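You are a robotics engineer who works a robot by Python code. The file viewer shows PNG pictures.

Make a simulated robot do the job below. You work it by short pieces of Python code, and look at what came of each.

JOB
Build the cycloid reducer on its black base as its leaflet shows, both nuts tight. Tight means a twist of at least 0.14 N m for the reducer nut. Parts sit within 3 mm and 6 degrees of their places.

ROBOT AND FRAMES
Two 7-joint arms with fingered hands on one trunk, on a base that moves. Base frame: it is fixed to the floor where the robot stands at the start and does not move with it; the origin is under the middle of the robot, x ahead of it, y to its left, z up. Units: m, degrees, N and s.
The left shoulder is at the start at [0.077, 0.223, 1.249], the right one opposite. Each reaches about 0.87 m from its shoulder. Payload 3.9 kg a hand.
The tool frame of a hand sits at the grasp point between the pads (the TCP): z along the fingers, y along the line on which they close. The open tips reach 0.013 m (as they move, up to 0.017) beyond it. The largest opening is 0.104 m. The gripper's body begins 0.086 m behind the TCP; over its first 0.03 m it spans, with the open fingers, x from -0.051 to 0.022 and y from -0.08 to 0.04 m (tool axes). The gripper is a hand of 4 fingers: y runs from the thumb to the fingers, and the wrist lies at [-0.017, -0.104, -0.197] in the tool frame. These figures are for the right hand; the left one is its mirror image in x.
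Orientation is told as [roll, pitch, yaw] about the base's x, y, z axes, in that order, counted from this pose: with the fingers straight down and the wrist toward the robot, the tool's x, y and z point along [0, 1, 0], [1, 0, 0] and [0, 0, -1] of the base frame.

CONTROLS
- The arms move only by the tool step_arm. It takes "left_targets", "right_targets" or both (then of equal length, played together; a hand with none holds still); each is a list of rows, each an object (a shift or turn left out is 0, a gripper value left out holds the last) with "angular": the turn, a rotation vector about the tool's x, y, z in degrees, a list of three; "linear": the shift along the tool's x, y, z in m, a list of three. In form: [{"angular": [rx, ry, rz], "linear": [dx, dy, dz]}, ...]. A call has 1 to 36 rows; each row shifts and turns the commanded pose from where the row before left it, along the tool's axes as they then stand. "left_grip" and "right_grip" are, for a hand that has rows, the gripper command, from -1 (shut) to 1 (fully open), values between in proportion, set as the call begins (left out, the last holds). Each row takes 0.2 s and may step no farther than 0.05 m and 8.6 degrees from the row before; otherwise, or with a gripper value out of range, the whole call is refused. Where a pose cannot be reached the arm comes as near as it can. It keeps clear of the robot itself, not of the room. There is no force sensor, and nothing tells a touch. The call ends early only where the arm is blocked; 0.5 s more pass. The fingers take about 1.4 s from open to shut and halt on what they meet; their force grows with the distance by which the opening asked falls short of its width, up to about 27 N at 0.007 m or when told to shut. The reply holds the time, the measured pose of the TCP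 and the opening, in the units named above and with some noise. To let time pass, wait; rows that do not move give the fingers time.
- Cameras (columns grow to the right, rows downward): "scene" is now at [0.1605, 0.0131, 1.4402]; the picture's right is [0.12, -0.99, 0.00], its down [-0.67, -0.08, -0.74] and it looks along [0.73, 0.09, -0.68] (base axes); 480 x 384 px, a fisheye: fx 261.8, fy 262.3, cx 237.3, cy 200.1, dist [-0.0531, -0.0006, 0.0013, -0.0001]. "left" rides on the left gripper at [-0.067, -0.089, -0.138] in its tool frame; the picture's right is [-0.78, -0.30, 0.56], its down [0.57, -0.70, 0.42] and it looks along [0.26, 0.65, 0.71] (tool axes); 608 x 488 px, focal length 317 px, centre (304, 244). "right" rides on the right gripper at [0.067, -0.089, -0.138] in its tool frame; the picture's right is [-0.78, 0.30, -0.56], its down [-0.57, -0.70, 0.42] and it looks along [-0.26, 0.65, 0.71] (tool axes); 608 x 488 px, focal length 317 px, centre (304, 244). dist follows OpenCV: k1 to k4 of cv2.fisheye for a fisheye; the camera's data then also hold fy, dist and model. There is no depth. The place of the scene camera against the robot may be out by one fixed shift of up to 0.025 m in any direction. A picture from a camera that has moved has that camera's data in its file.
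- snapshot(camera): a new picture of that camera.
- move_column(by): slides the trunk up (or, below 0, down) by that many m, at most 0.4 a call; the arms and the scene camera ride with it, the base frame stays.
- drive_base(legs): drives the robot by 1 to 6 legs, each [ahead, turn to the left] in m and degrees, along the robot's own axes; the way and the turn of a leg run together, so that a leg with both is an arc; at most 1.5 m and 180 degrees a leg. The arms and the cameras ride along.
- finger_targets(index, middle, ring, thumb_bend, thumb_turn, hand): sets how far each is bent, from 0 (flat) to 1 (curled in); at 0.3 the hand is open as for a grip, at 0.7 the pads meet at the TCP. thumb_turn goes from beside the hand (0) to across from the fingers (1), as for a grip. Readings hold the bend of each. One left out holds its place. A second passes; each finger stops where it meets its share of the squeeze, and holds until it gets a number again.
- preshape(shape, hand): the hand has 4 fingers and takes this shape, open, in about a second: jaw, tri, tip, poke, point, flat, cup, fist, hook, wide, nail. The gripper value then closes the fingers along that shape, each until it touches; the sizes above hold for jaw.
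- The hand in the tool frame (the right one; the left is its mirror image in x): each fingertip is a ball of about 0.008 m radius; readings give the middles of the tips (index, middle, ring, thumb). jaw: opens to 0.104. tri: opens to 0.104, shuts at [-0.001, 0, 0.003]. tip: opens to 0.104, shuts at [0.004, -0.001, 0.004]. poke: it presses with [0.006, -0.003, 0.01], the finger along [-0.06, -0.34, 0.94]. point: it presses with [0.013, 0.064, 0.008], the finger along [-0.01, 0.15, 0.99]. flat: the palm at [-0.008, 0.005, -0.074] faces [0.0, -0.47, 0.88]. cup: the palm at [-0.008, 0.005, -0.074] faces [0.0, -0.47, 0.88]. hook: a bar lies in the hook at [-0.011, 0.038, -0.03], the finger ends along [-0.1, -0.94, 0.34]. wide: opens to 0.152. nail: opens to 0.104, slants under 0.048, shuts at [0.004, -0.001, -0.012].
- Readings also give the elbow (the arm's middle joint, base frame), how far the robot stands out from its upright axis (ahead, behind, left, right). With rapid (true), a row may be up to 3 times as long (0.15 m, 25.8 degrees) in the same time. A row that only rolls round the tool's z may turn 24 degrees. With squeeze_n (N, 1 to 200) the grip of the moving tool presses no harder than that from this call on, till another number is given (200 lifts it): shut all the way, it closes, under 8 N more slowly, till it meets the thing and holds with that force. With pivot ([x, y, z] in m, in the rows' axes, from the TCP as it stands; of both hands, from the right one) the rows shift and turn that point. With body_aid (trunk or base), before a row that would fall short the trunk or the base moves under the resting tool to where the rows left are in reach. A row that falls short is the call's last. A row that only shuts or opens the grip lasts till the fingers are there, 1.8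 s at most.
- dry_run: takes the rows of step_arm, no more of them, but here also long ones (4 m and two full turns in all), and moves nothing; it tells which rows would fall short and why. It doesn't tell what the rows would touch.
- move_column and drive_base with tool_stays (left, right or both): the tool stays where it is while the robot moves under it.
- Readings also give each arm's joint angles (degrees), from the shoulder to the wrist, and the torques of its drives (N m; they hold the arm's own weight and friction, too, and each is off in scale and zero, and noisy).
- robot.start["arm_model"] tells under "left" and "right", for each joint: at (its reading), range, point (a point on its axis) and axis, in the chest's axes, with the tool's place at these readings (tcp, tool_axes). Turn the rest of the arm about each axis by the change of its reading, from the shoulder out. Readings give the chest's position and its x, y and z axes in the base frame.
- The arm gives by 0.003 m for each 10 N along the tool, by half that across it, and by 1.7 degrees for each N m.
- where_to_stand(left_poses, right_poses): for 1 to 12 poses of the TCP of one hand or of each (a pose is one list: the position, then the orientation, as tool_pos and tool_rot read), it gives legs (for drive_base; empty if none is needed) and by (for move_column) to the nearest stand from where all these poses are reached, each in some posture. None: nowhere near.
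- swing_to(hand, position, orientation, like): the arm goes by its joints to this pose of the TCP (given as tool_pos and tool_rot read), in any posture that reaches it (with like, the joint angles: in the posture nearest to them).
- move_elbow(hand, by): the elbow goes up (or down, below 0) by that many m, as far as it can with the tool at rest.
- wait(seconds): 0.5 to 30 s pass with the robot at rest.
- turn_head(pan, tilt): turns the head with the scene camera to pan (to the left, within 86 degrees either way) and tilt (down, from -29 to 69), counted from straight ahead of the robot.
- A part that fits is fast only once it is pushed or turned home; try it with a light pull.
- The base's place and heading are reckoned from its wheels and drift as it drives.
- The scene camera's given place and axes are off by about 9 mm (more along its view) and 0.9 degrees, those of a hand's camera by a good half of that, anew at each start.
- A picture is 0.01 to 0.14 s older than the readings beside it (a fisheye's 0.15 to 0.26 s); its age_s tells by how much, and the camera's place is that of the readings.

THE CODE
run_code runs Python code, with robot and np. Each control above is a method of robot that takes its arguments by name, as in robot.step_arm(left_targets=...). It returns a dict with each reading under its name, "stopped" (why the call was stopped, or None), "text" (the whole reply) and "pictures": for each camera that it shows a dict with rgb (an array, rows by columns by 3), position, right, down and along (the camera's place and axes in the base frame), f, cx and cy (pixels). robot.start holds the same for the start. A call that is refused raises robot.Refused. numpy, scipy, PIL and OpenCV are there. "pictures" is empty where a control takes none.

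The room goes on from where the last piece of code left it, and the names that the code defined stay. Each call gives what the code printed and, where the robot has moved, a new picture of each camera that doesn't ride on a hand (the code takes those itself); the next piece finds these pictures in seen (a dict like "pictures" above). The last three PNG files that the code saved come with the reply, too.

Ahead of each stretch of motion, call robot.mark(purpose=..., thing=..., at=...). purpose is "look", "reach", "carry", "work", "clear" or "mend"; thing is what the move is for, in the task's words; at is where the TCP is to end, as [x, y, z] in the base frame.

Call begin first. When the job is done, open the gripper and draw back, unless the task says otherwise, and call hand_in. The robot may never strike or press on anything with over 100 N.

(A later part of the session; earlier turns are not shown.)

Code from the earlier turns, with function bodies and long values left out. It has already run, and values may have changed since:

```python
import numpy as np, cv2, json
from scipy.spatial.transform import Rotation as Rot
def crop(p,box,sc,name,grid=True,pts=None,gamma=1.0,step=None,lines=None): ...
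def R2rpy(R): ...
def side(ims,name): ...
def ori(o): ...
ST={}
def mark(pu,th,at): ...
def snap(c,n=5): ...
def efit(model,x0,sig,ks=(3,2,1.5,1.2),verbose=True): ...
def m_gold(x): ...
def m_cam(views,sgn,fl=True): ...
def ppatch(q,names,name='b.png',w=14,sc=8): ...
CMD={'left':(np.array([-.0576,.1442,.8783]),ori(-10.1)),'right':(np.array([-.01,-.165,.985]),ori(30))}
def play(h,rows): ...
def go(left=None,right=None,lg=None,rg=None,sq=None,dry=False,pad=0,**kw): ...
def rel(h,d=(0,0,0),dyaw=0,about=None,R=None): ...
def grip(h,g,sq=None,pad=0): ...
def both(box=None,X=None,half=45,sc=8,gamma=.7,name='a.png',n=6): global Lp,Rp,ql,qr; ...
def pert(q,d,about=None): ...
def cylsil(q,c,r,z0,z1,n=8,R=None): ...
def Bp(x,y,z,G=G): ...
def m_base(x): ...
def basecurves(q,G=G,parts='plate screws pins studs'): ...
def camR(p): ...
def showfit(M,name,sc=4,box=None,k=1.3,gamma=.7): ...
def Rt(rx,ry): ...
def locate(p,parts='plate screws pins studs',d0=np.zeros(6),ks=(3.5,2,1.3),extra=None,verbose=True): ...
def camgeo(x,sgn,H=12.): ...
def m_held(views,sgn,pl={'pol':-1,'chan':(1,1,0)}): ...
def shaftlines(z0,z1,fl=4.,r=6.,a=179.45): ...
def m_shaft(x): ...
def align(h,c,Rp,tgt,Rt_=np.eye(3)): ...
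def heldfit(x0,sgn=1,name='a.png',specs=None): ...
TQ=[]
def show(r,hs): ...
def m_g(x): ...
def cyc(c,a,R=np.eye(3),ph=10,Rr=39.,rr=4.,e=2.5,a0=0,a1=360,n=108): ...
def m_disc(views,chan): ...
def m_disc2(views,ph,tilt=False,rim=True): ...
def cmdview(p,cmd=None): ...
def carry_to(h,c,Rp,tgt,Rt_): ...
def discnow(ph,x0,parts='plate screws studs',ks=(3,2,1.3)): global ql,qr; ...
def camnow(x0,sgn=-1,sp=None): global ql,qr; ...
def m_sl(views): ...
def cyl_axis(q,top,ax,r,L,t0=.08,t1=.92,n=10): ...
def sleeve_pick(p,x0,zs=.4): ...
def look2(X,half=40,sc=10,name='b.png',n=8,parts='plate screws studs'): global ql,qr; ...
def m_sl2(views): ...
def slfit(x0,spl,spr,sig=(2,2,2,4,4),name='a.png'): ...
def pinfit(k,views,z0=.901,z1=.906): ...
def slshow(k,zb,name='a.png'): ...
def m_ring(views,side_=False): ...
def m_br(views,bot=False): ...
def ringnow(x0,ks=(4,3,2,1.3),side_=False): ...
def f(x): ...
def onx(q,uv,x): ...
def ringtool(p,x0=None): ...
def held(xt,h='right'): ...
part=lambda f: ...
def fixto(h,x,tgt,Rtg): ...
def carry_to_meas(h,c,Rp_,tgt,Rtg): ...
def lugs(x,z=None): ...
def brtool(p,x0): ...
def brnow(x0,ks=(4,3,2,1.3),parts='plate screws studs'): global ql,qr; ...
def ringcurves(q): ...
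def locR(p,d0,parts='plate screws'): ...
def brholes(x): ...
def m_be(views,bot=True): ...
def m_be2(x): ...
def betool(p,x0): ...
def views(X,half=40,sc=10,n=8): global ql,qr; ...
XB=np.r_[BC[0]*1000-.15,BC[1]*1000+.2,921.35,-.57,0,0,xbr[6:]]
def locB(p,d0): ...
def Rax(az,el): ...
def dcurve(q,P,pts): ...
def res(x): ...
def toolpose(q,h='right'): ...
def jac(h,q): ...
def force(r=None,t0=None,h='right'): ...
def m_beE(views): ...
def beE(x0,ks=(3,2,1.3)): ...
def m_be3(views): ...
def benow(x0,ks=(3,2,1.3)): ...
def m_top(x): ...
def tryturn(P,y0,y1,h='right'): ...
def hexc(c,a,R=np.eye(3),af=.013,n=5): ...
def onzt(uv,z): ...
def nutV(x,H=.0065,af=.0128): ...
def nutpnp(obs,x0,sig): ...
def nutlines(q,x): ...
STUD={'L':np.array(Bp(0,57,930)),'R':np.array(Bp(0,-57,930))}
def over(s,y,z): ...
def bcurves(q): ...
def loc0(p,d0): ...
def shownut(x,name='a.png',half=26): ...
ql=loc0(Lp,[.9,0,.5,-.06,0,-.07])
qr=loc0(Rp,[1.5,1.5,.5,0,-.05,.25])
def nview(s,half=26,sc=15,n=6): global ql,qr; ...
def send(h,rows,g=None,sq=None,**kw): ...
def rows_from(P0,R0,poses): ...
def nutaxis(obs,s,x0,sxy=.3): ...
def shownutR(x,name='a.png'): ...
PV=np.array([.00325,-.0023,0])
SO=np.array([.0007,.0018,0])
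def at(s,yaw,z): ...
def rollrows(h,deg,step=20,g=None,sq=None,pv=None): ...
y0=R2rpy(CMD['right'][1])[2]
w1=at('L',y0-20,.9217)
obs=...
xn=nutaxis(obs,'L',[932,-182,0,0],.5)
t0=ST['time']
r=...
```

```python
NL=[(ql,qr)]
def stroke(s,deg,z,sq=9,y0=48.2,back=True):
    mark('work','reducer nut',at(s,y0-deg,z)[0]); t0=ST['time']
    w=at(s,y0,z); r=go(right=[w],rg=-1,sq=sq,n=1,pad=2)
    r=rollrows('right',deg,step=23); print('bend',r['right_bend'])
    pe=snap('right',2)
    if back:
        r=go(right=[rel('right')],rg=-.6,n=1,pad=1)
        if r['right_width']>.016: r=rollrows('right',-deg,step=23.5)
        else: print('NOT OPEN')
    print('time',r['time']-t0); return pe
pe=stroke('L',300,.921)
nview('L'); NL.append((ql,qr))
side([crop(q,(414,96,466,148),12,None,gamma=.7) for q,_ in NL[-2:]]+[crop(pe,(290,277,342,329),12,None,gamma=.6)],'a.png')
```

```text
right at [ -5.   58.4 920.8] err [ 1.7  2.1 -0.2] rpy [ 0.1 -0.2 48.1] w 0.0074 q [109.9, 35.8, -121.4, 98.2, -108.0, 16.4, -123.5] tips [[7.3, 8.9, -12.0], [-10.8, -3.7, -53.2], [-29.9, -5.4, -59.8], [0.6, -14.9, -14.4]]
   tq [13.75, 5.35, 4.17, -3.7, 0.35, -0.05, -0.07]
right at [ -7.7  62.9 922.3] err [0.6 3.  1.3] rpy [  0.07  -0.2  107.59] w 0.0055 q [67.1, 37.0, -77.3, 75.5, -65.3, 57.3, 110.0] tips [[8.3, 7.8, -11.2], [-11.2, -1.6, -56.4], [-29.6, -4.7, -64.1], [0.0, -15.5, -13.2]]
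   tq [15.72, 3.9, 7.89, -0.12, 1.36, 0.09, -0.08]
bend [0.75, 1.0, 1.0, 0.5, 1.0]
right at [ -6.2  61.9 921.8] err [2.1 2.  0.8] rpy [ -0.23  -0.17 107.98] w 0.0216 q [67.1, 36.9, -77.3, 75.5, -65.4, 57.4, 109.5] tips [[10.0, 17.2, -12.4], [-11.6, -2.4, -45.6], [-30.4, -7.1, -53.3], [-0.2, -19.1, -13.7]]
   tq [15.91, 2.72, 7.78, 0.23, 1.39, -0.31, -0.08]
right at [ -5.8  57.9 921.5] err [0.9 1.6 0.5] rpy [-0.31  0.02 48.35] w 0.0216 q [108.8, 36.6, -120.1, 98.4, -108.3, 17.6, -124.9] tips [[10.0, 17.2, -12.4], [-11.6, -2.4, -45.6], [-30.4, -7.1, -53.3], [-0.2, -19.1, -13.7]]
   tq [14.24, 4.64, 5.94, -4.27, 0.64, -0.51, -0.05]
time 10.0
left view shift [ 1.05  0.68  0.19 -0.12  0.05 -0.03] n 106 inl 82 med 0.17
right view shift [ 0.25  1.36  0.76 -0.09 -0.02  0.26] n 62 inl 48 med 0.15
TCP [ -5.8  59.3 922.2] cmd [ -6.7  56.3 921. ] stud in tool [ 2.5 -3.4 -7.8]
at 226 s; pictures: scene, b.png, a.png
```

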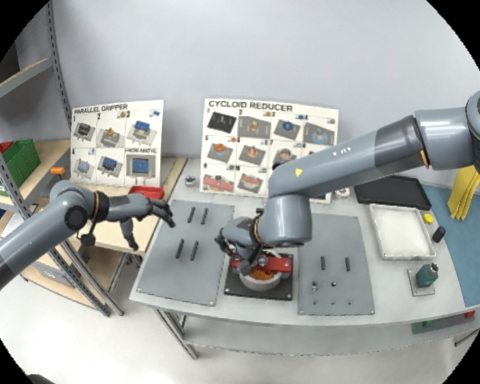

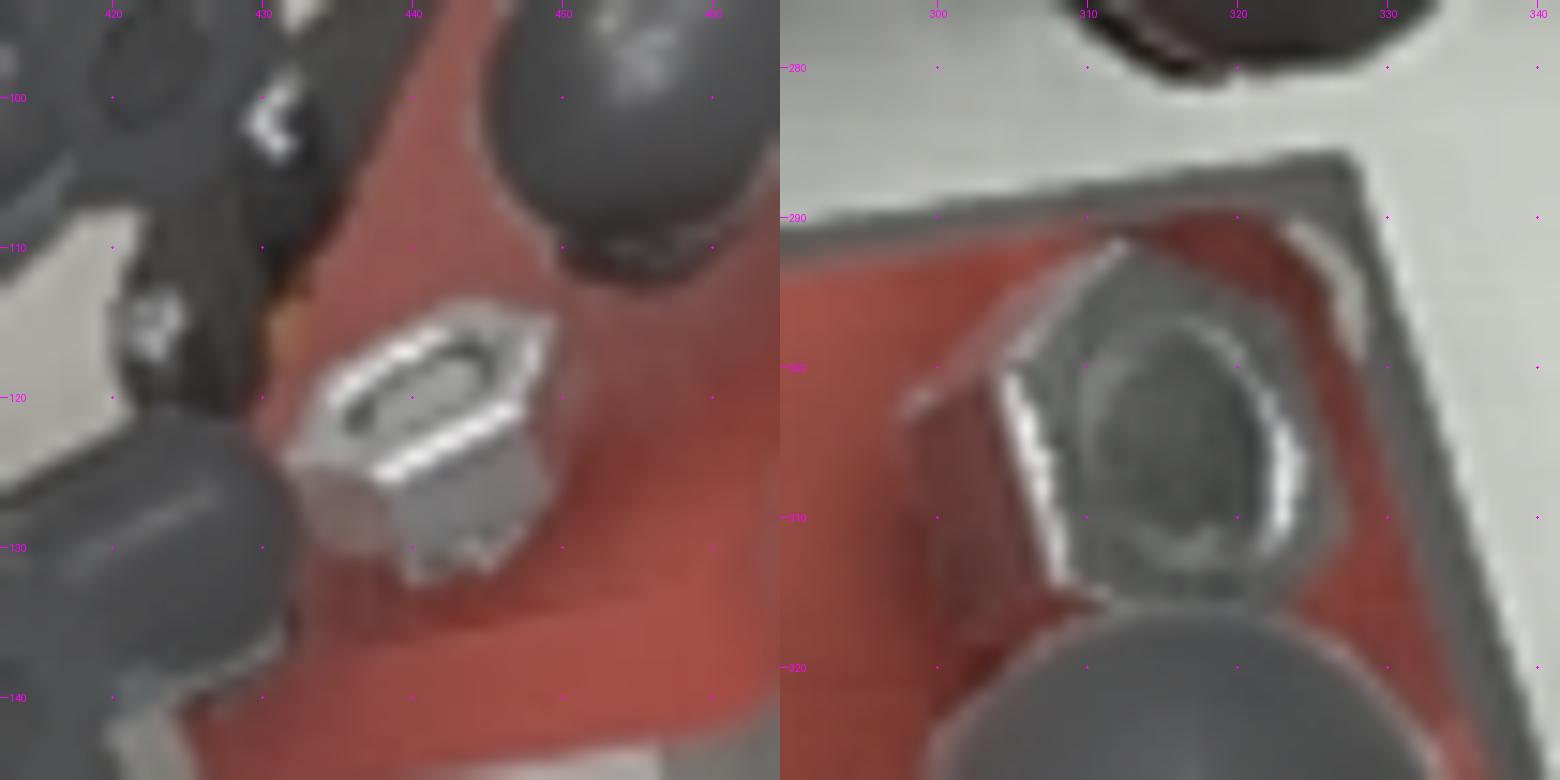

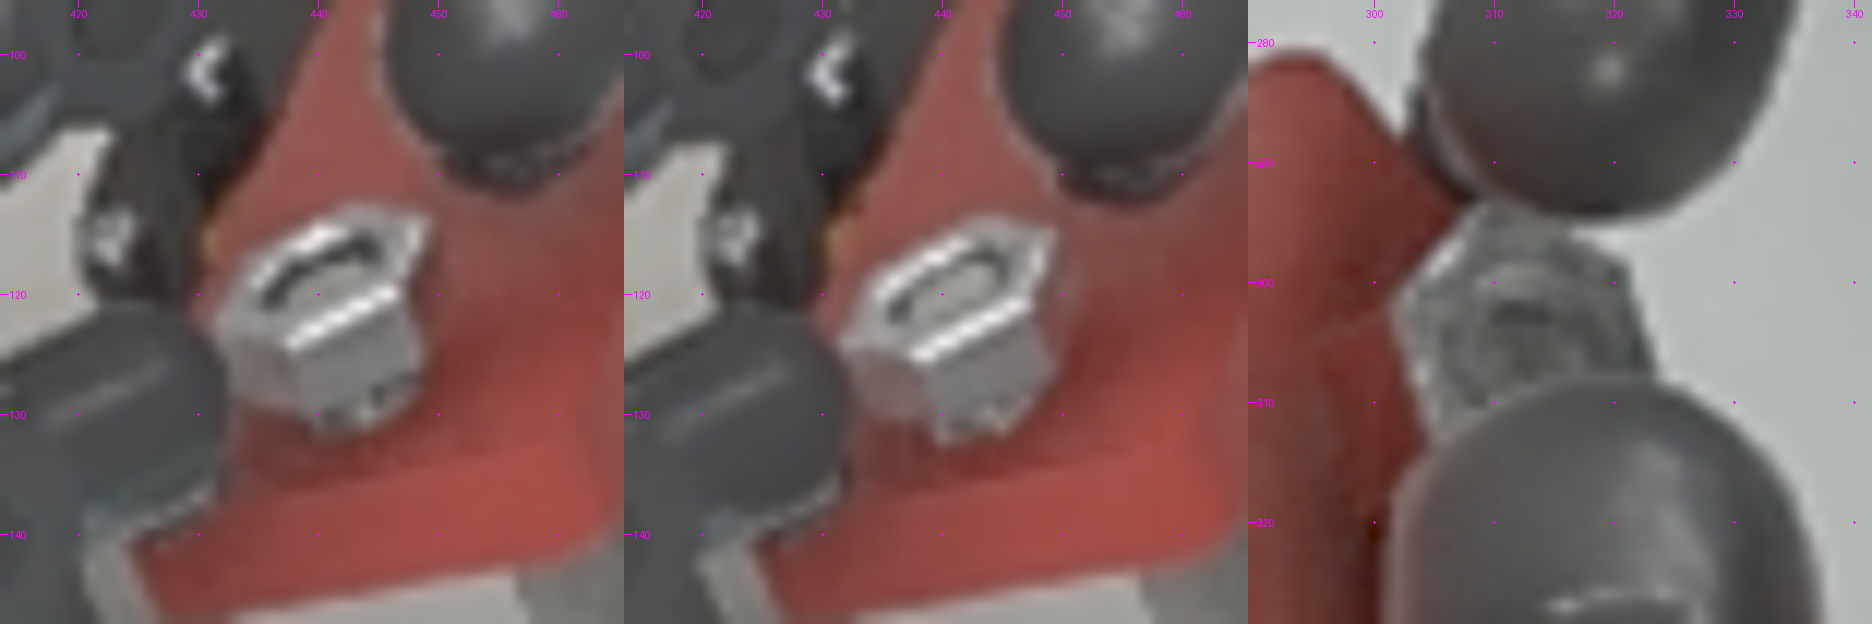

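```python
pe=stroke('L',300,.9199)
pe2=stroke('L',300,.9189)
nview('L'); NL.append((ql,qr))
side([crop(q,(414,96,466,148),12,None,gamma=.7) for q,_ in NL[-2:]]+[crop(pe2,(290,277,342,329),12,None,gamma=.6)],'a.png')
```

```text
right at [ -4.7  59.  920.1] err [2.  2.8 0.2] rpy [-0.14  0.09 48.04] w 0.0091 q [108.6, 36.4, -120.0, 98.0, -108.0, 17.6, -124.8] tips [[7.3, 7.7, -12.2], [-11.6, -2.4, -45.6], [-30.4, -7.1, -53.3], [0.1, -17.4, -13.0]]
   tq [14.4, 5.36, 4.85, -2.98, 0.48, -0.27, -0.02]
right at [ -7.   63.3 920.4] err [1.3 3.4 0.5] rpy [  0.26   0.04 107.88] w 0.0061 q [65.9, 36.1, -75.4, 74.9, -67.2, 58.8, 110.4] tips [[7.9, 8.1, -10.8], [-11.2, -2.1, -56.7], [-29.7, -5.7, -64.1], [-0.2, -15.1, -12.3]]
   tq [15.67, 4.1, 7.99, -0.06, 1.22, -0.24, -0.15]
bend [0.75, 1.0, 1.0, 0.5, 1.0]
right at [ -7.   62.7 920.9] err [1.3 2.8 1. ] rpy [  0.07   0.   108.2 ] w 0.0213 q [65.9, 36.2, -75.4, 74.9, -67.3, 58.8, 110.0] tips [[9.9, 17.2, -11.3], [-10.8, -4.2, -46.5], [-29.7, -6.6, -54.0], [-0.1, -20.1, -12.7]]
   tq [15.99, 2.38, 7.59, 0.63, 1.38, -0.26, -0.02]
right at [ -7.1  58.5 919.8] err [-0.4  2.3 -0.1] rpy [-0.15  0.18 48.63] w 0.0213 q [108.5, 36.9, -119.8, 98.3, -106.5, 17.6, -127.2] tips [[9.9, 17.2, -11.3], [-10.8, -4.2, -46.5], [-29.7, -6.6, -54.0], [-0.1, -20.1, -12.7]]
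   tq [15.0, 4.52, 5.36, -4.03, 0.67, -0.51, -0.08]
time 9.400000000000006
right at [ -5.9  58.5 918.4] err [ 0.8  2.3 -0.5] rpy [ 0.09  0.23 48.29] w 0.0091 q [108.2, 36.9, -119.8, 97.9, -106.3, 17.6, -127.1] tips [[8.2, 9.6, -12.1], [-10.8, -4.2, -46.5], [-29.8, -7.4, -55.6], [1.5, -15.8, -14.1]]
   tq [14.29, 3.98, 5.11, -3.62, 0.5, -0.33, 0.02]
right at [ -7.8  61.6 920.6] err [0.6 1.7 1.7] rpy [  0.44   0.15 108.11] w 0.0059 q [64.8, 35.5, -73.7, 74.4, -69.0, 60.1, 110.6] tips [[7.5, 8.3, -10.7], [-10.4, -3.3, -56.3], [-29.8, -4.1, -64.4], [-0.1, -15.4, -12.7]]
   tq [15.35, 4.25, 6.72, 0.73, 1.27, 0.14, 0.0]
bend [0.75, 1.0, 1.0, 0.5, 1.0]
right at [ -7.8  62.6 918.4] err [ 0.5  2.7 -0.5] rpy [ -0.12  -0.22 107.96] w 0.0212 q [64.4, 35.9, -73.6, 75.1, -69.1, 59.4, 110.3] tips [[9.3, 17.2, -11.5], [-11.0, -2.8, -46.2], [-30.7, -6.5, -55.0], [0.3, -20.0, -12.7]]
   tq [16.17, 2.41, 7.45, 0.58, 1.53, -0.23, -0.05]
right at [ -7.2  58.2 920.4] err [-0.5  2.   1.5] rpy [-0.48  0.06 48.6 ] w 0.0212 q [107.8, 37.4, -118.9, 98.7, -108.2, 18.7, -126.4] tips [[9.3, 17.2, -11.5], [-11.0, -2.8, -46.2], [-30.1, -7.3, -54.1], [0.3, -20.0, -12.7]]
   tq [14.49, 4.03, 5.55, -4.29, 0.58, -0.61, -0.03]
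time 9.099999999999994
left view shift [1.25 0.52 0.2  0.03 0.05 0.06] n 113 inl 83 med 0.14
right view shift [ 0.54 -0.24  0.15 -0.22 -0.01 -0.18] n 61 inl 48 med 0.15
TCP [ -6.5  58.1 920.3] cmd [ -6.7  56.3 918.9] stud in tool [ 2.8 -2.  -9.7]
at 245 s; pictures: scene, b.png, a.png
```

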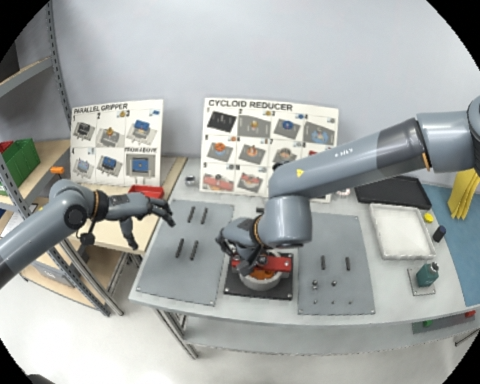

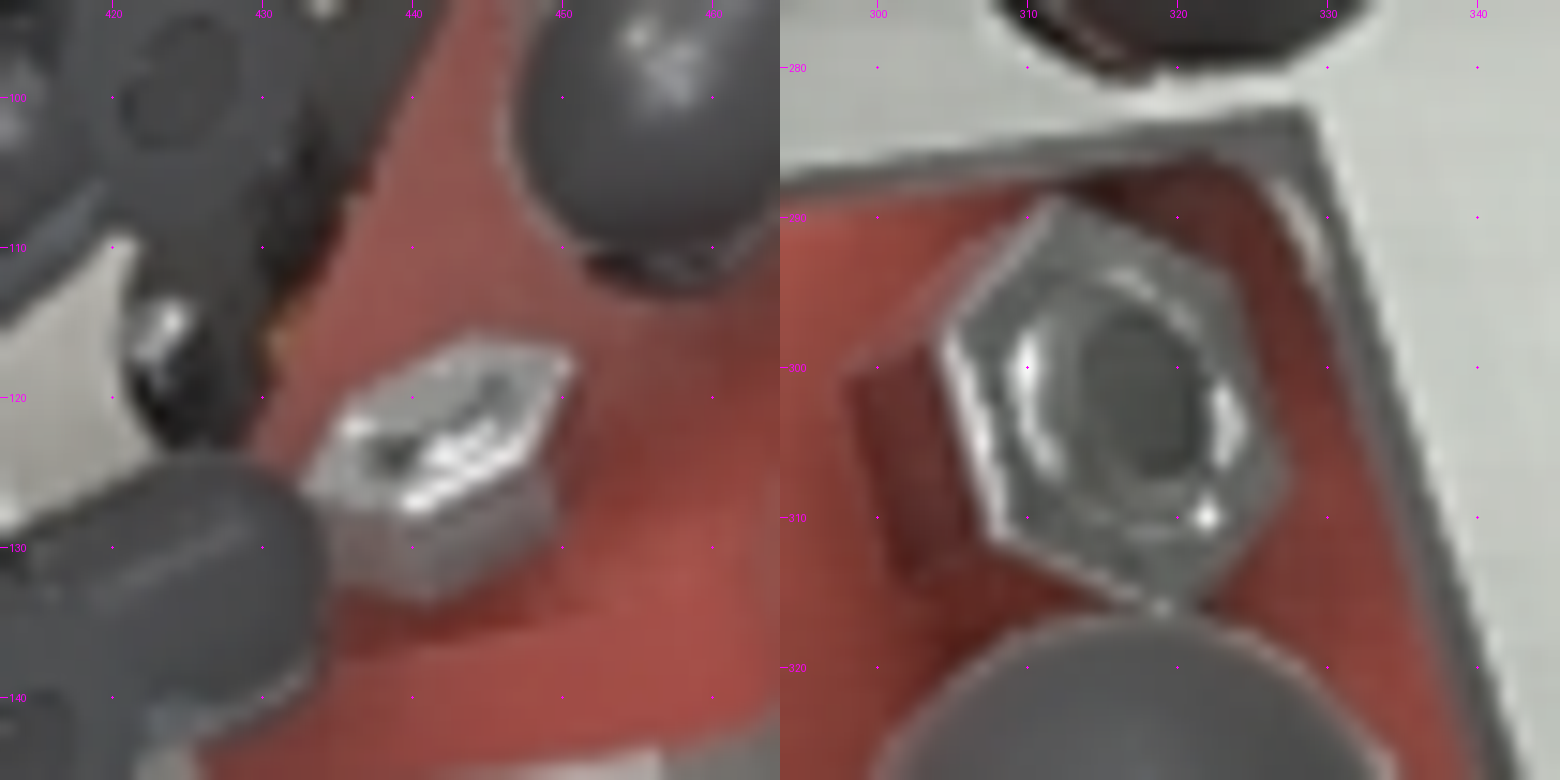

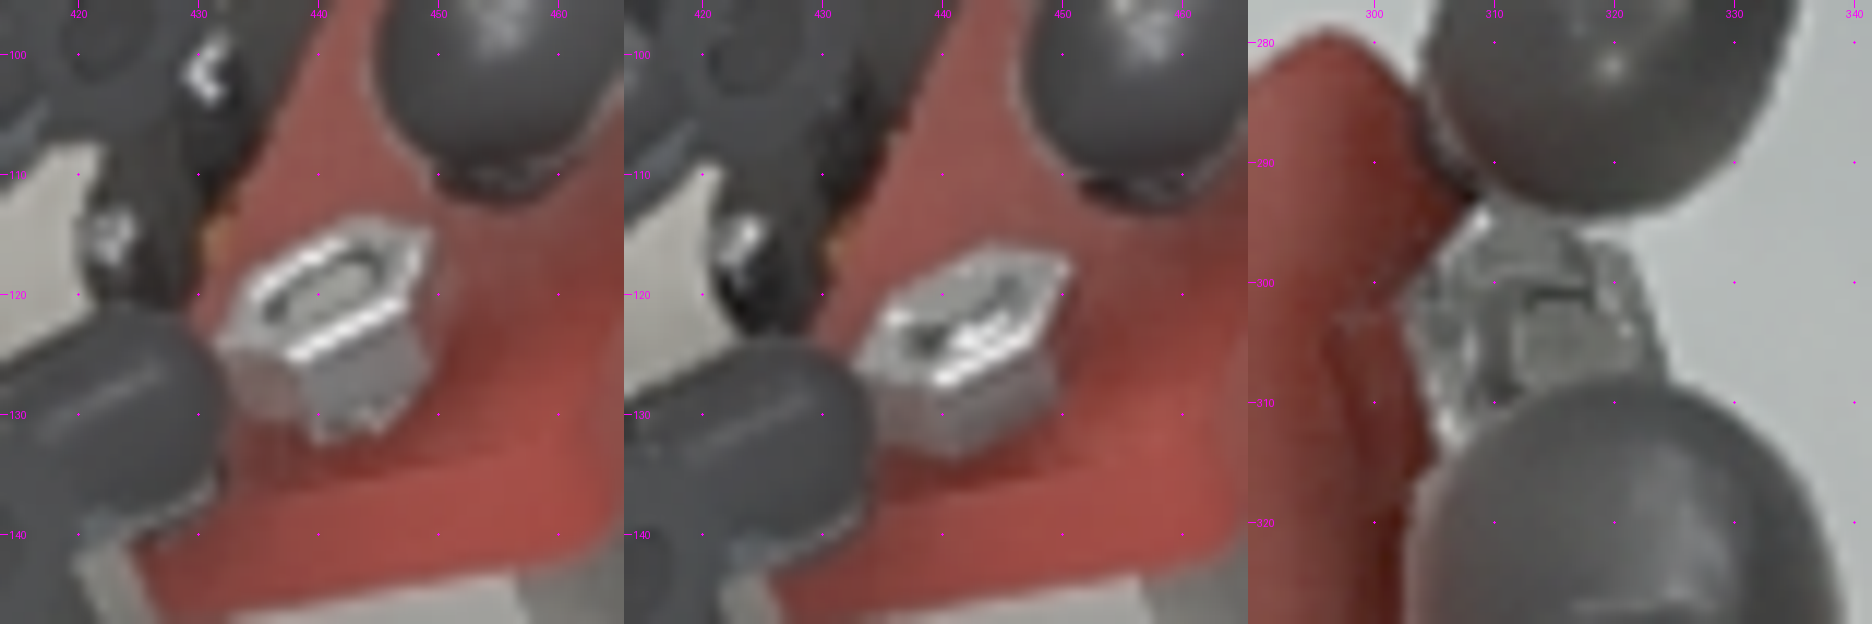

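```python
obs=[(ql,'t',0,(439.8,127.5)),(ql,'t',1,(447.8,124.2)),(ql,'t',2,(450.8,117.5)),(ql,'t',5,(432.5,126)),(ql,'t',3,(443.8,115.8)),(ql,'b',0,(441.3,133.7)),(ql,'b',1,(449.8,129.8)),
 (qr,'t',0,(311.8,288.5)),(qr,'t',1,(304.2,297.8)),(qr,'t',2,(307.8,311.5)),(qr,'t',3,(319.2,316.3)),(qr,'t',4,(327.5,307.8)),(qr,'t',5,(323.5,293.5)),(qr,'b',1,(297.7,300.7)),(qr,'b',2,(301.8,314.5))]
xn=nutaxis(obs,'L',[929,62,0,0],1); shownut(xn)
xb=efit(m_br([ql,qr],True),XB,[1,1,1,1,1,1]+[.01]*6,ks=(2,1.3))
print([round(t[2][6],2) for t in TQ[-16:]])
```

```text
[-10.   58.9 928.8  59.3  -0.2  -4.1] sd [0.1 0.1 0.1 0.7 1.1 1. ] res [-0.7  0.1  0.4 -0.7 -0.1  0.2  0.3 -0.1  0.3  0.4 -0.4  0.1  0.1  0.   0.1  0.1 -0.4 -0.5  0.   0.1  0.9  0.3  0.2 -0.4  0.1  0.2 -0.3  0.1 -0.6  0.2]
fit [-10.32   1.96 921.92  -0.8   -0.53   0.08  17.06  66.78   4.02  56.75  13.19   9.83] sd [0.04 0.04 0.05 0.05 0.05 0.13 0.01 0.01 0.01 0.01 0.01 0.01] n 245 med 0.26
[-0.08, -0.02, -0.04, -0.07, -0.07, -0.08, -0.08, -0.05, -0.02, -0.15, -0.02, -0.08, 0.02, 0.0, -0.05, -0.03]
at 245 s; pictures: a.png
```

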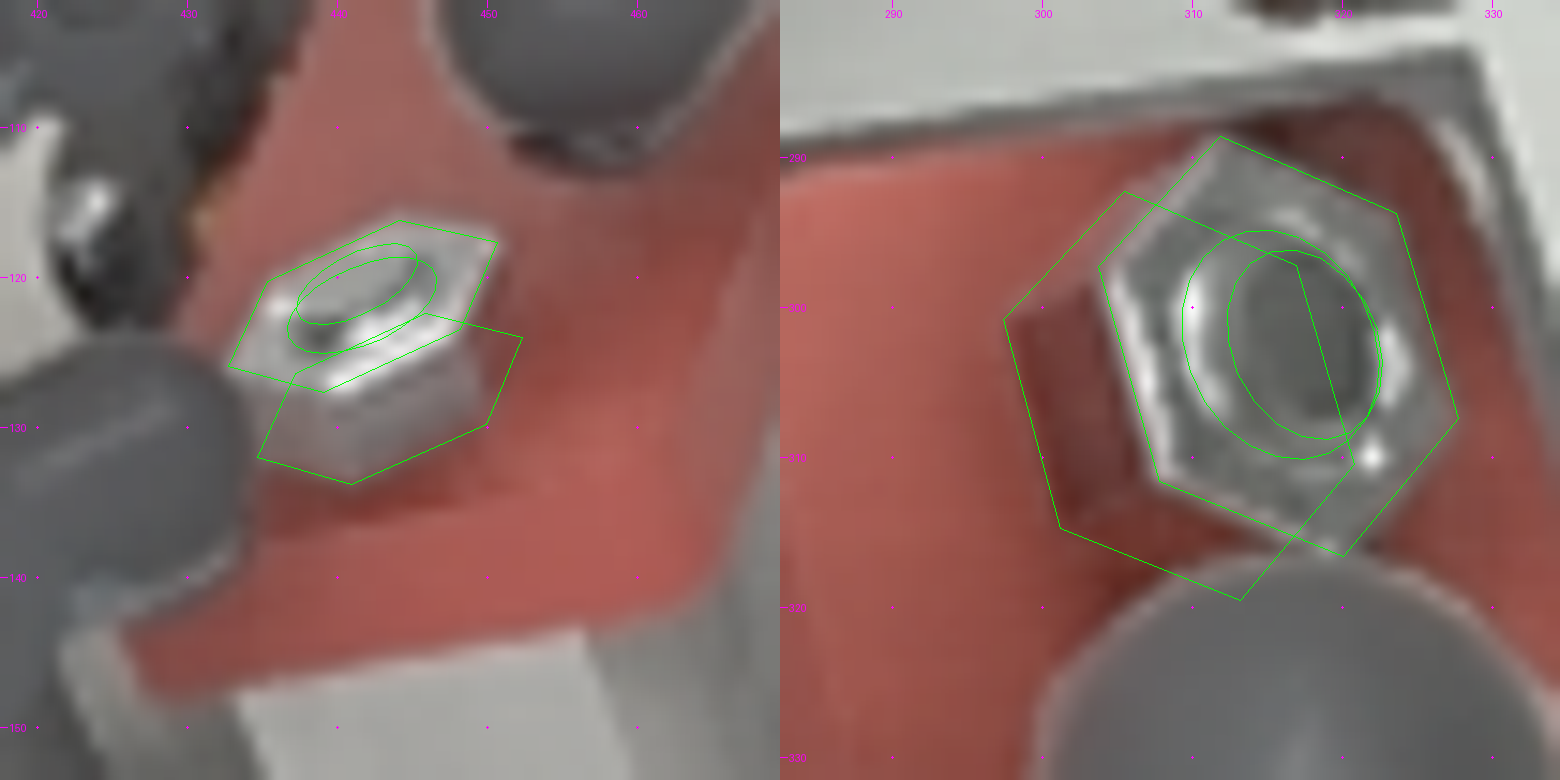

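```python
J=jac('right',ST['right_joint angles']); print('J7 lever',(J[:3,6]*1000).round(1),'axis',J[3:,6].round(2))
print(list(robot.snapshot(camera='right').keys()))
mark('work','reducer nut',at('L',-100,.918)[0])
r=go(right=[at('L',48.2,.918)],rg=-1,sq=200,n=1,pad=3); print(r['right_bend'])
PS=[snap('right',3)]
r=rollrows('right',120,step=20); PS.append(snap('right',3))
side([crop(p,(286,273,346,333),13,None,gamma=.55) for p in PS[-2:]],'a.png')
```

```text
J7 lever [-17.   33.3   9.8] axis [ 0.41  0.44 -0.8 ]
['stopped', 'text', 'taken', 'pictures']
right at [ -6.2  58.6 919.4] err [0.6 2.3 1.4] rpy [-0.14 -0.02 48.08] w 0.0067 q [107.6, 37.3, -118.9, 98.3, -107.8, 18.6, -126.3] tips [[8.2, 8.9, -11.3], [-11.3, -3.3, -51.2], [-29.7, -7.6, -57.7], [0.0, -13.5, -13.2]]
   tq [14.13, 3.39, 4.36, -2.95, 0.56, -0.13, -0.09]
[0.74, 0.96, 0.98, 0.5, 1.0]
right at [-10.7  55.6 918.6] err [2.4 2.1 0.6] rpy [  0.23   0.06 -71.93] w 0.0058 q [94.9, 11.6, -98.9, 68.7, -97.6, 97.6, -32.4] tips [[8.2, 8.9, -11.3], [-11.0, -3.4, -55.7], [-29.8, -5.5, -63.1], [0.0, -13.5, -13.2]]
   tq [13.04, 3.83, 5.01, -2.39, 1.01, 0.63, -0.12]
at 249 s; pictures: scene, a.png
```

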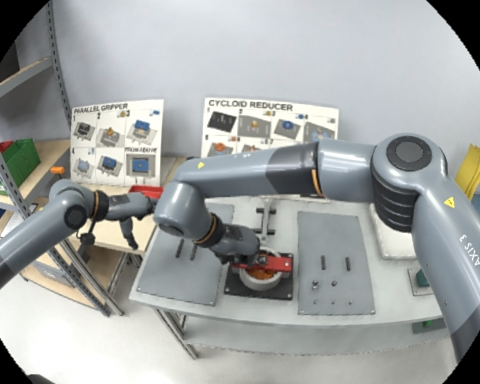

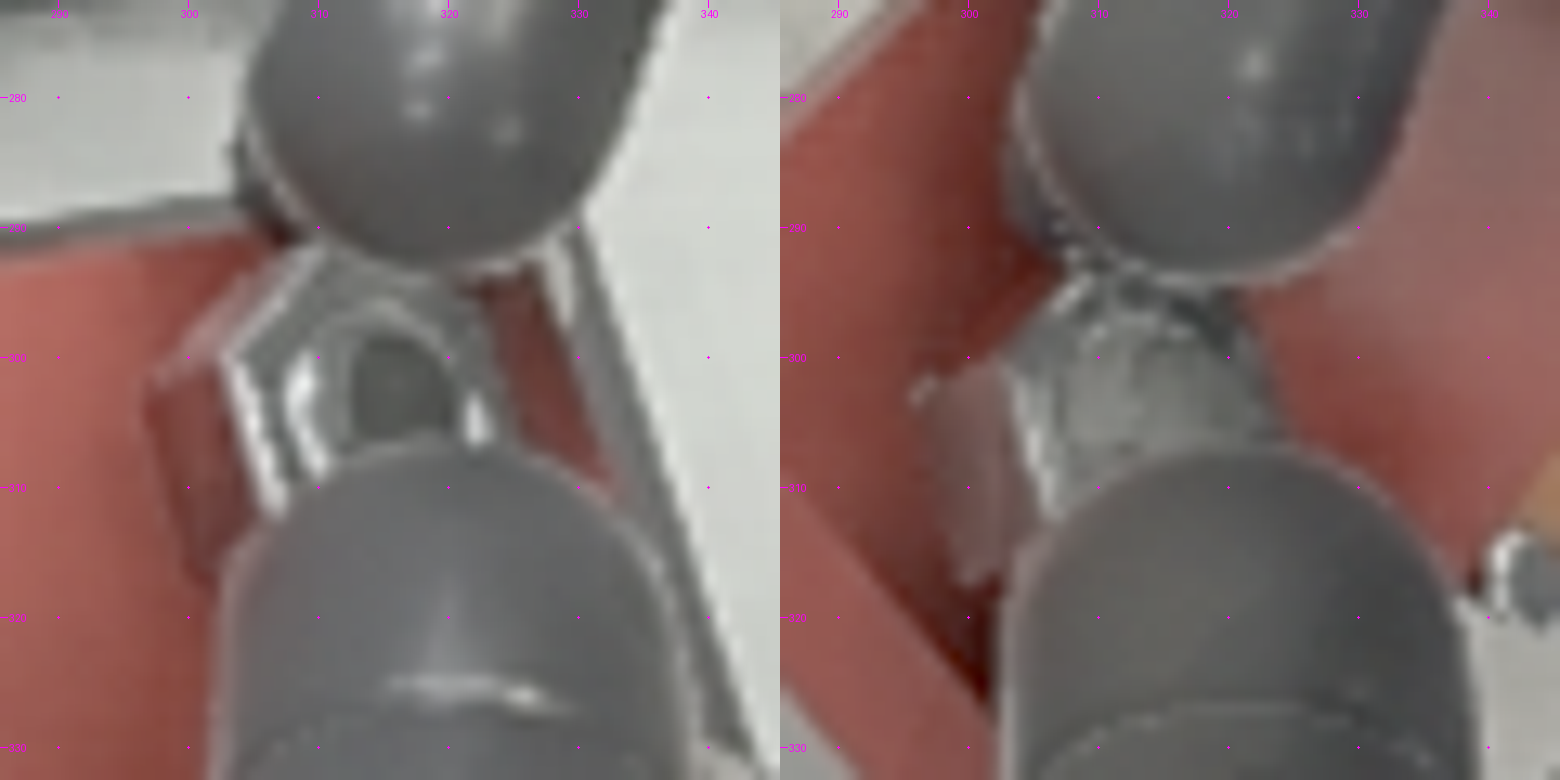

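```python
mark('work','reducer nut',at('L',-142,.918)[0])
r=rollrows('right',70,step=18); PS.append(snap('right',3))
side([crop(p,(286,273,346,333),13,None,gamma=.55) for p in PS[-2:]],'a.png')
```

```text
right at [-12.7  59.8 919. ] err [1.8 1.9 1. ] rpy [   0.18    0.06 -141.82] w 0.005 q [84.1, 3.5, -89.6, 36.1, -77.0, 109.9, 10.5] tips [[8.2, 8.9, -11.3], [-11.0, -2.2, -56.1], [-30.0, -4.7, -63.8], [0.0, -13.5, -13.2]]
   tq [15.55, 4.0, 3.49, -1.83, 0.86, 0.87, 0.08]
at 250 s; pictures: scene, a.png
```

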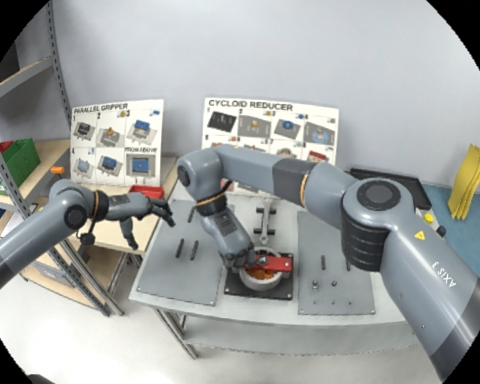

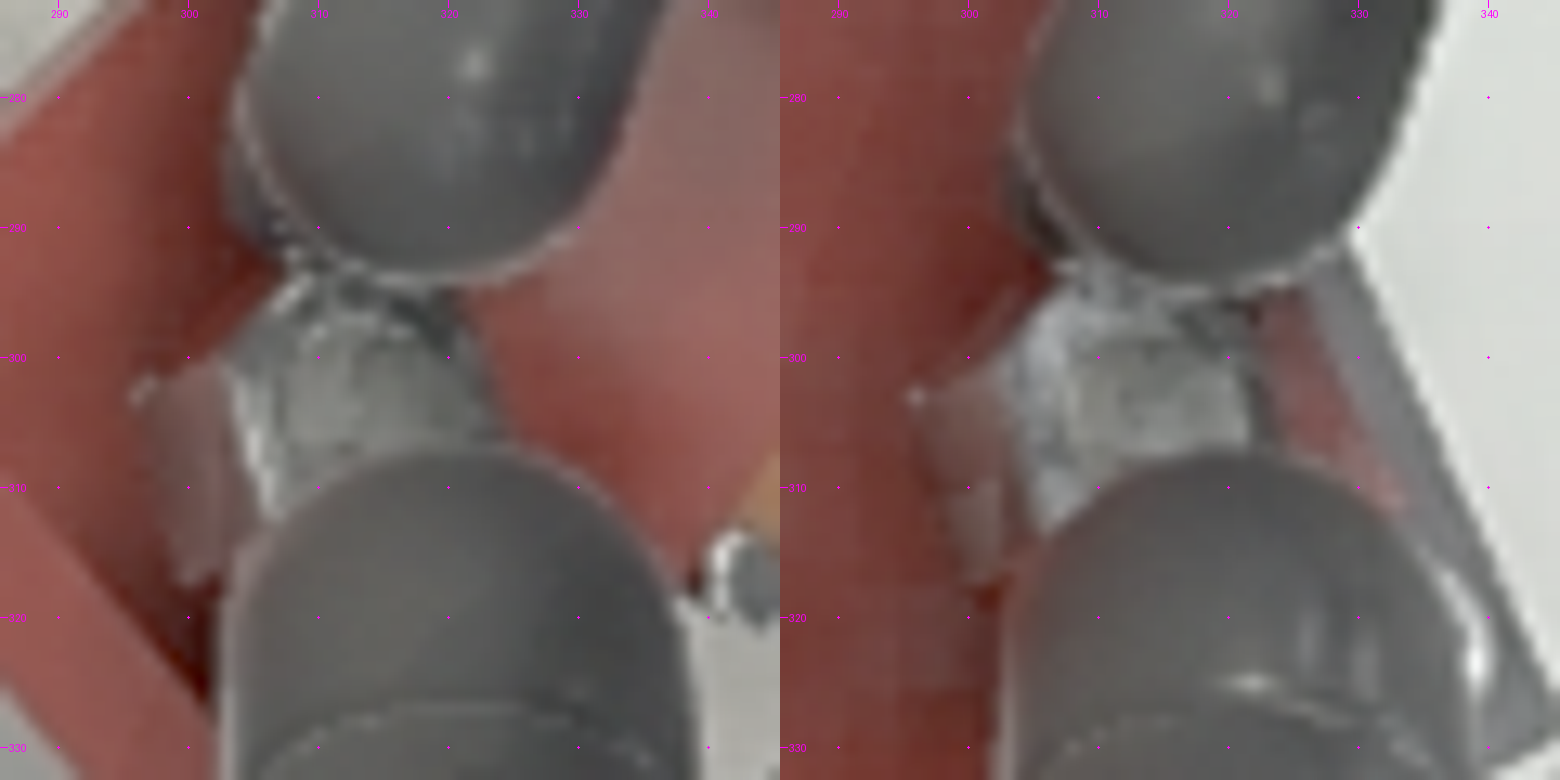

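```python
mark('work','reducer nut',at('L',-197,.918)[0])
r=rollrows('right',55,step=19); PS.append(snap('right',3))
side([crop(p,(286,273,346,333),13,None,gamma=.55) for p in PS[-2:]],'a.png')
```

```text
right at [-10.7  62.4 918.8] err [1.3 1.9 0.8] rpy [ -0.09   0.27 163.03] w 0.0049 q [74.1, 16.2, -78.3, 46.0, -65.4, 94.1, 58.4] tips [[8.2, 8.9, -11.3], [-10.7, -1.9, -56.7], [-29.7, -3.5, -65.2], [0.0, -13.5, -13.2]]
   tq [17.22, 3.55, 5.83, -0.31, 1.34, 0.14, -0.06]
at 251 s; pictures: scene, a.png
```

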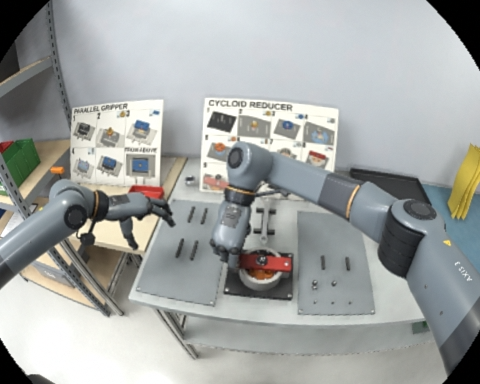

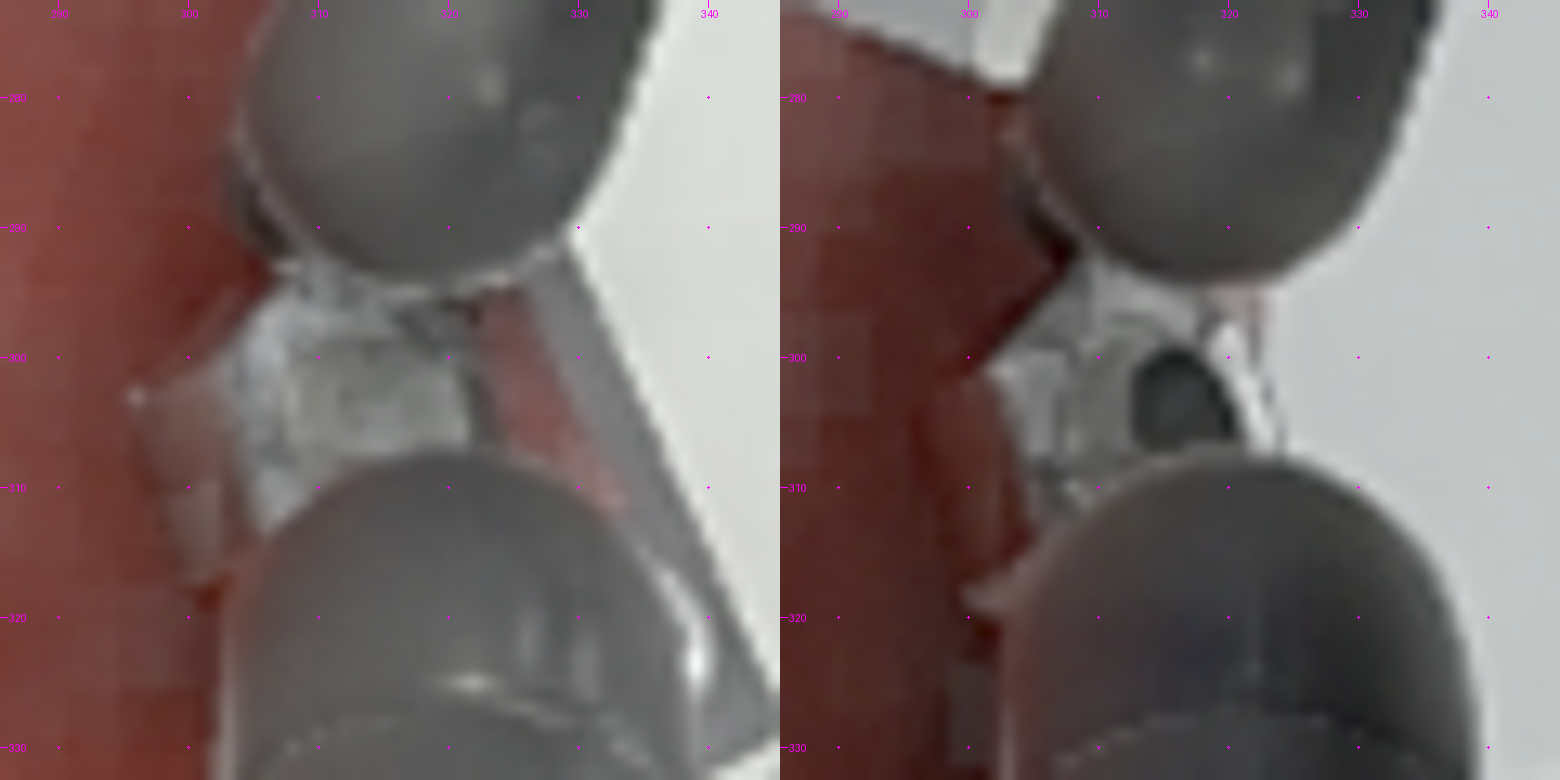

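```python
mark('work','reducer nut',at('L',-252,.918)[0])
r=rollrows('right',55,step=19); PS.append(snap('right',3))
side([crop(p,(286,273,346,333),13,None,gamma=.55) for p in PS[-2:]],'a.png')
crop(snap('left',4),(404,86,476,158),12,'b.png',gamma=.6)
```

```text
right at [ -7.2  61.3 919.5] err [1.1 1.4 1.5] rpy [  0.01   0.   108.05] w 0.0047 q [64.7, 35.9, -73.7, 74.9, -68.9, 59.6, 110.4] tips [[8.2, 8.9, -11.3], [-10.7, -1.9, -56.7], [-29.7, -3.5, -65.2], [0.0, -13.5, -13.2]]
   tq [14.93, 3.64, 7.26, 0.38, 1.31, -0.04, -0.08]
at 252 s; pictures: scene, a.png, b.png
```

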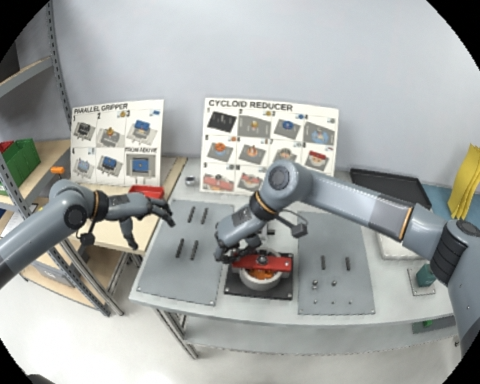

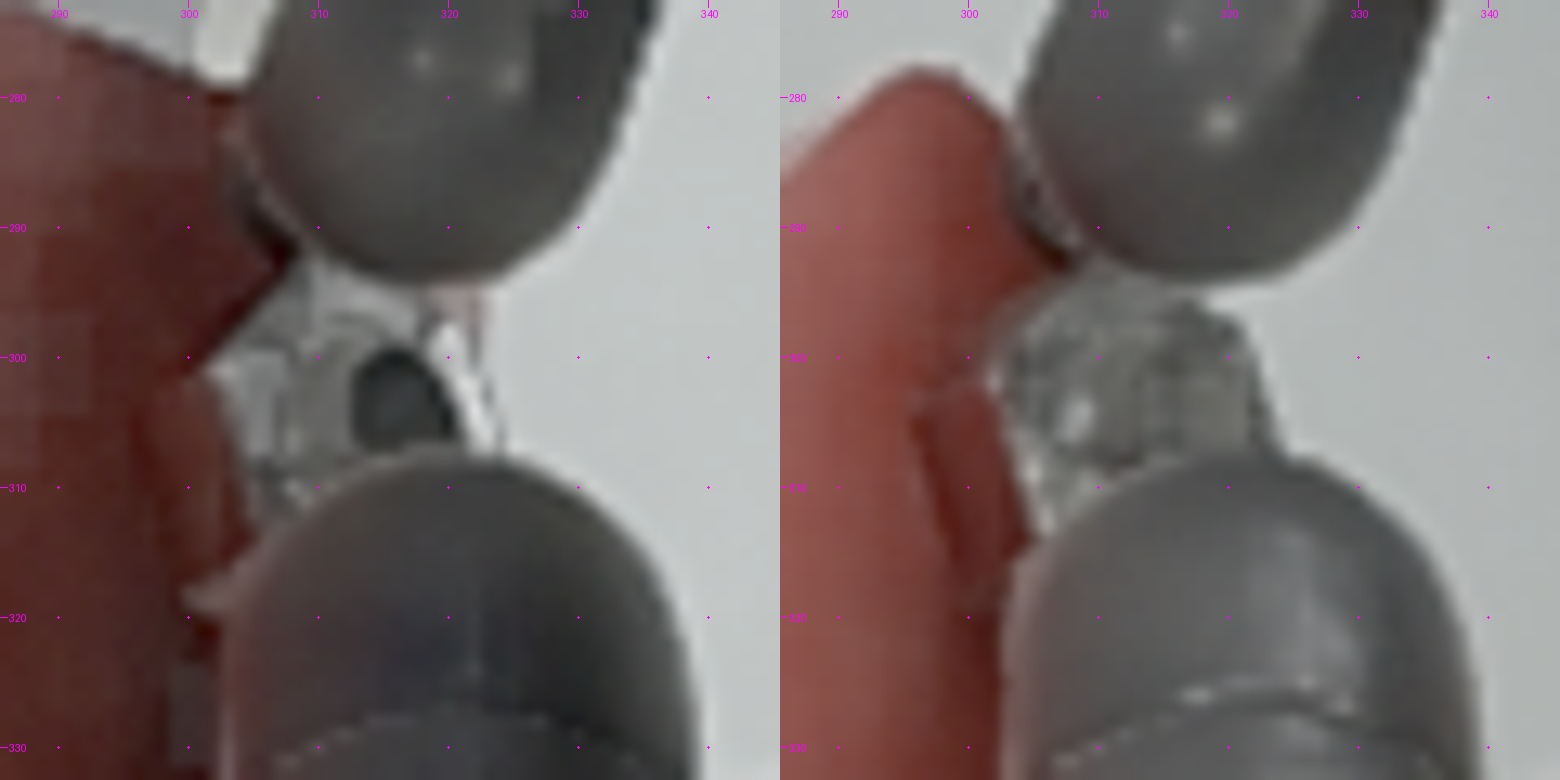

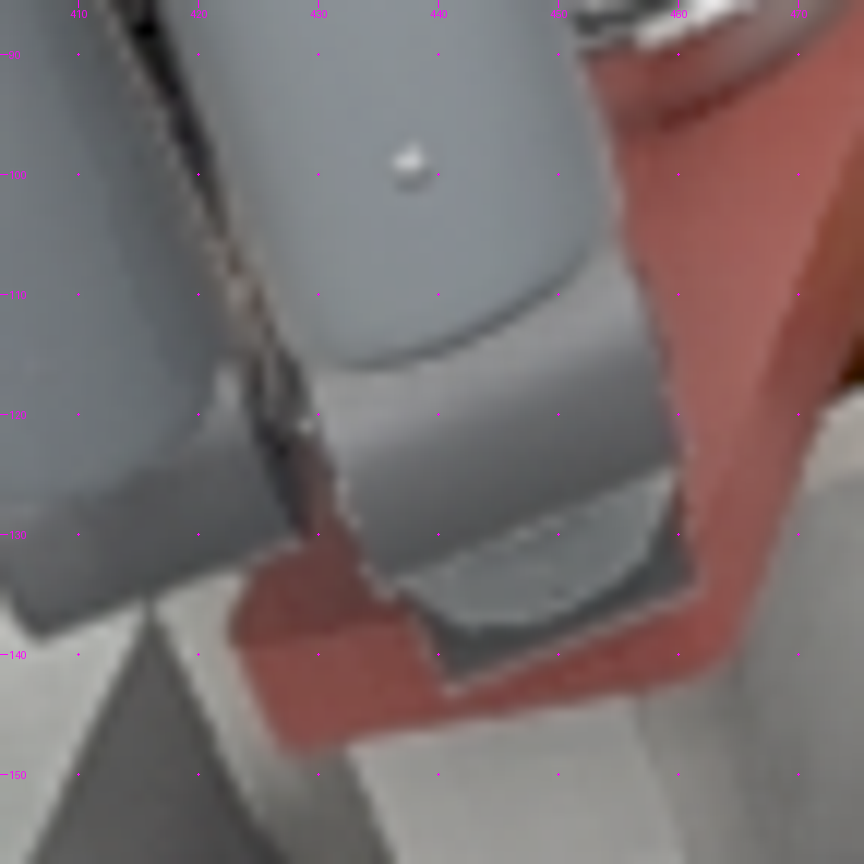

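```python
mark('work','reducer nut',at('L',-11.8,.918)[0])
r=go(right=[rel('right')],rg=-.6,n=1,pad=1)
if r['right_width']>.016: r=rollrows('right',-240,step=23.5)
nview('L'); NL.append((ql,qr))
```

```text
right at [ -7.6  62.7 919.5] err [0.7 2.7 1.5] rpy [  0.1   -0.03 108.2 ] w 0.0224 q [64.7, 35.7, -73.7, 74.7, -68.9, 59.7, 110.2] tips [[9.5, 18.2, -12.3], [-11.0, -4.2, -45.7], [-29.6, -7.1, -54.4], [1.0, -20.2, -12.9]]
   tq [16.28, 2.66, 7.62, 0.6, 1.42, -0.27, -0.08]
right at [ -8.4  53.9 918.1] err [0.7 0.8 0.1] rpy [ -0.11   0.07 -11.63] w 0.0221 q [102.1, 26.6, -105.3, 96.7, -117.4, 68.7, -65.8] tips [[9.5, 18.2, -12.3], [-11.0, -4.2, -45.7], [-29.8, -7.3, -53.8], [1.0, -20.2, -12.9]]
   tq [14.36, 4.66, 6.3, -3.18, 0.25, 0.23, 0.01]
left view shift [1.04 0.28 0.17 0.18 0.15 0.01] n 113 inl 83 med 0.19
right view shift [ 0.54 -0.31  1.31  0.14  0.02  0.06] n 101 inl 69 med 0.15
TCP [ -7.9  53.5 919.6] cmd [ -9.1  53.1 918. ] stud in tool [  4.5  -3.1 -10.4]
at 257 s; pictures: scene, b.png
```

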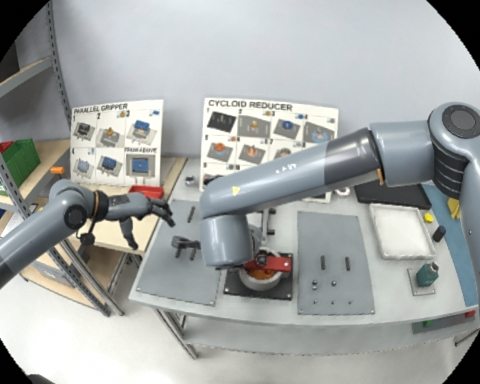

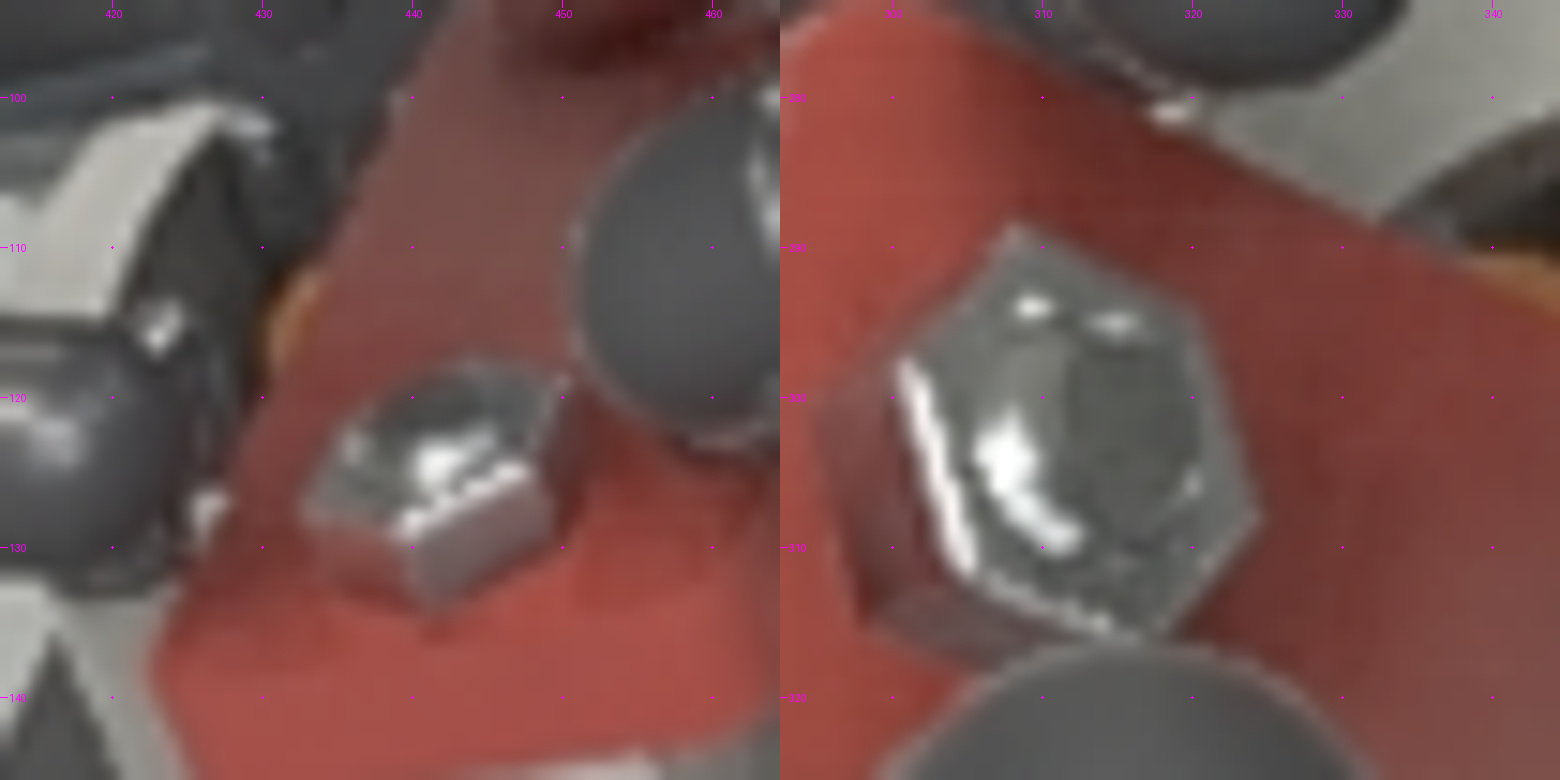

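```python
mark('work','reducer nut',at('L',-62,.9178)[0])
r=go(right=[at('L',-11.8,.9176)],rg=-1,sq=200,n=1,pad=3); print(r['right_bend'])
PS=[snap('right',3)]
r=rollrows('right',50,step=14); PS.append(snap('right',3))
side([crop(p,(286,273,346,333),13,None,gamma=.55) for p in PS[-2:]],'a.png')
```

```text
right at [ -8.6  55.  919.1] err [0.5 1.9 1.5] rpy [  0.     0.1  -12.01] w 0.0051 q [102.1, 26.5, -105.2, 96.5, -117.2, 68.8, -65.7] tips [[7.8, 9.6, -11.9], [-10.4, -4.0, -54.3], [-29.5, -7.7, -62.7], [0.3, -14.2, -12.6]]
   tq [13.73, 4.18, 5.43, -2.37, 0.57, 0.08, -0.12]
[0.75, 0.99, 1.0, 0.5, 1.0]
right at [-10.5  55.4 918.4] err [2.  2.2 0.8] rpy [  0.     0.21 -61.88] w 0.005 q [96.6, 13.8, -100.2, 74.1, -100.2, 93.6, -37.9] tips [[7.8, 9.6, -11.9], [-10.4, -3.6, -56.7], [-29.8, -5.1, -64.2], [0.3, -14.2, -12.6]]
   tq [12.88, 3.04, 5.53, -2.61, 1.02, 0.43, -0.05]
at 260 s; pictures: scene, a.png
```

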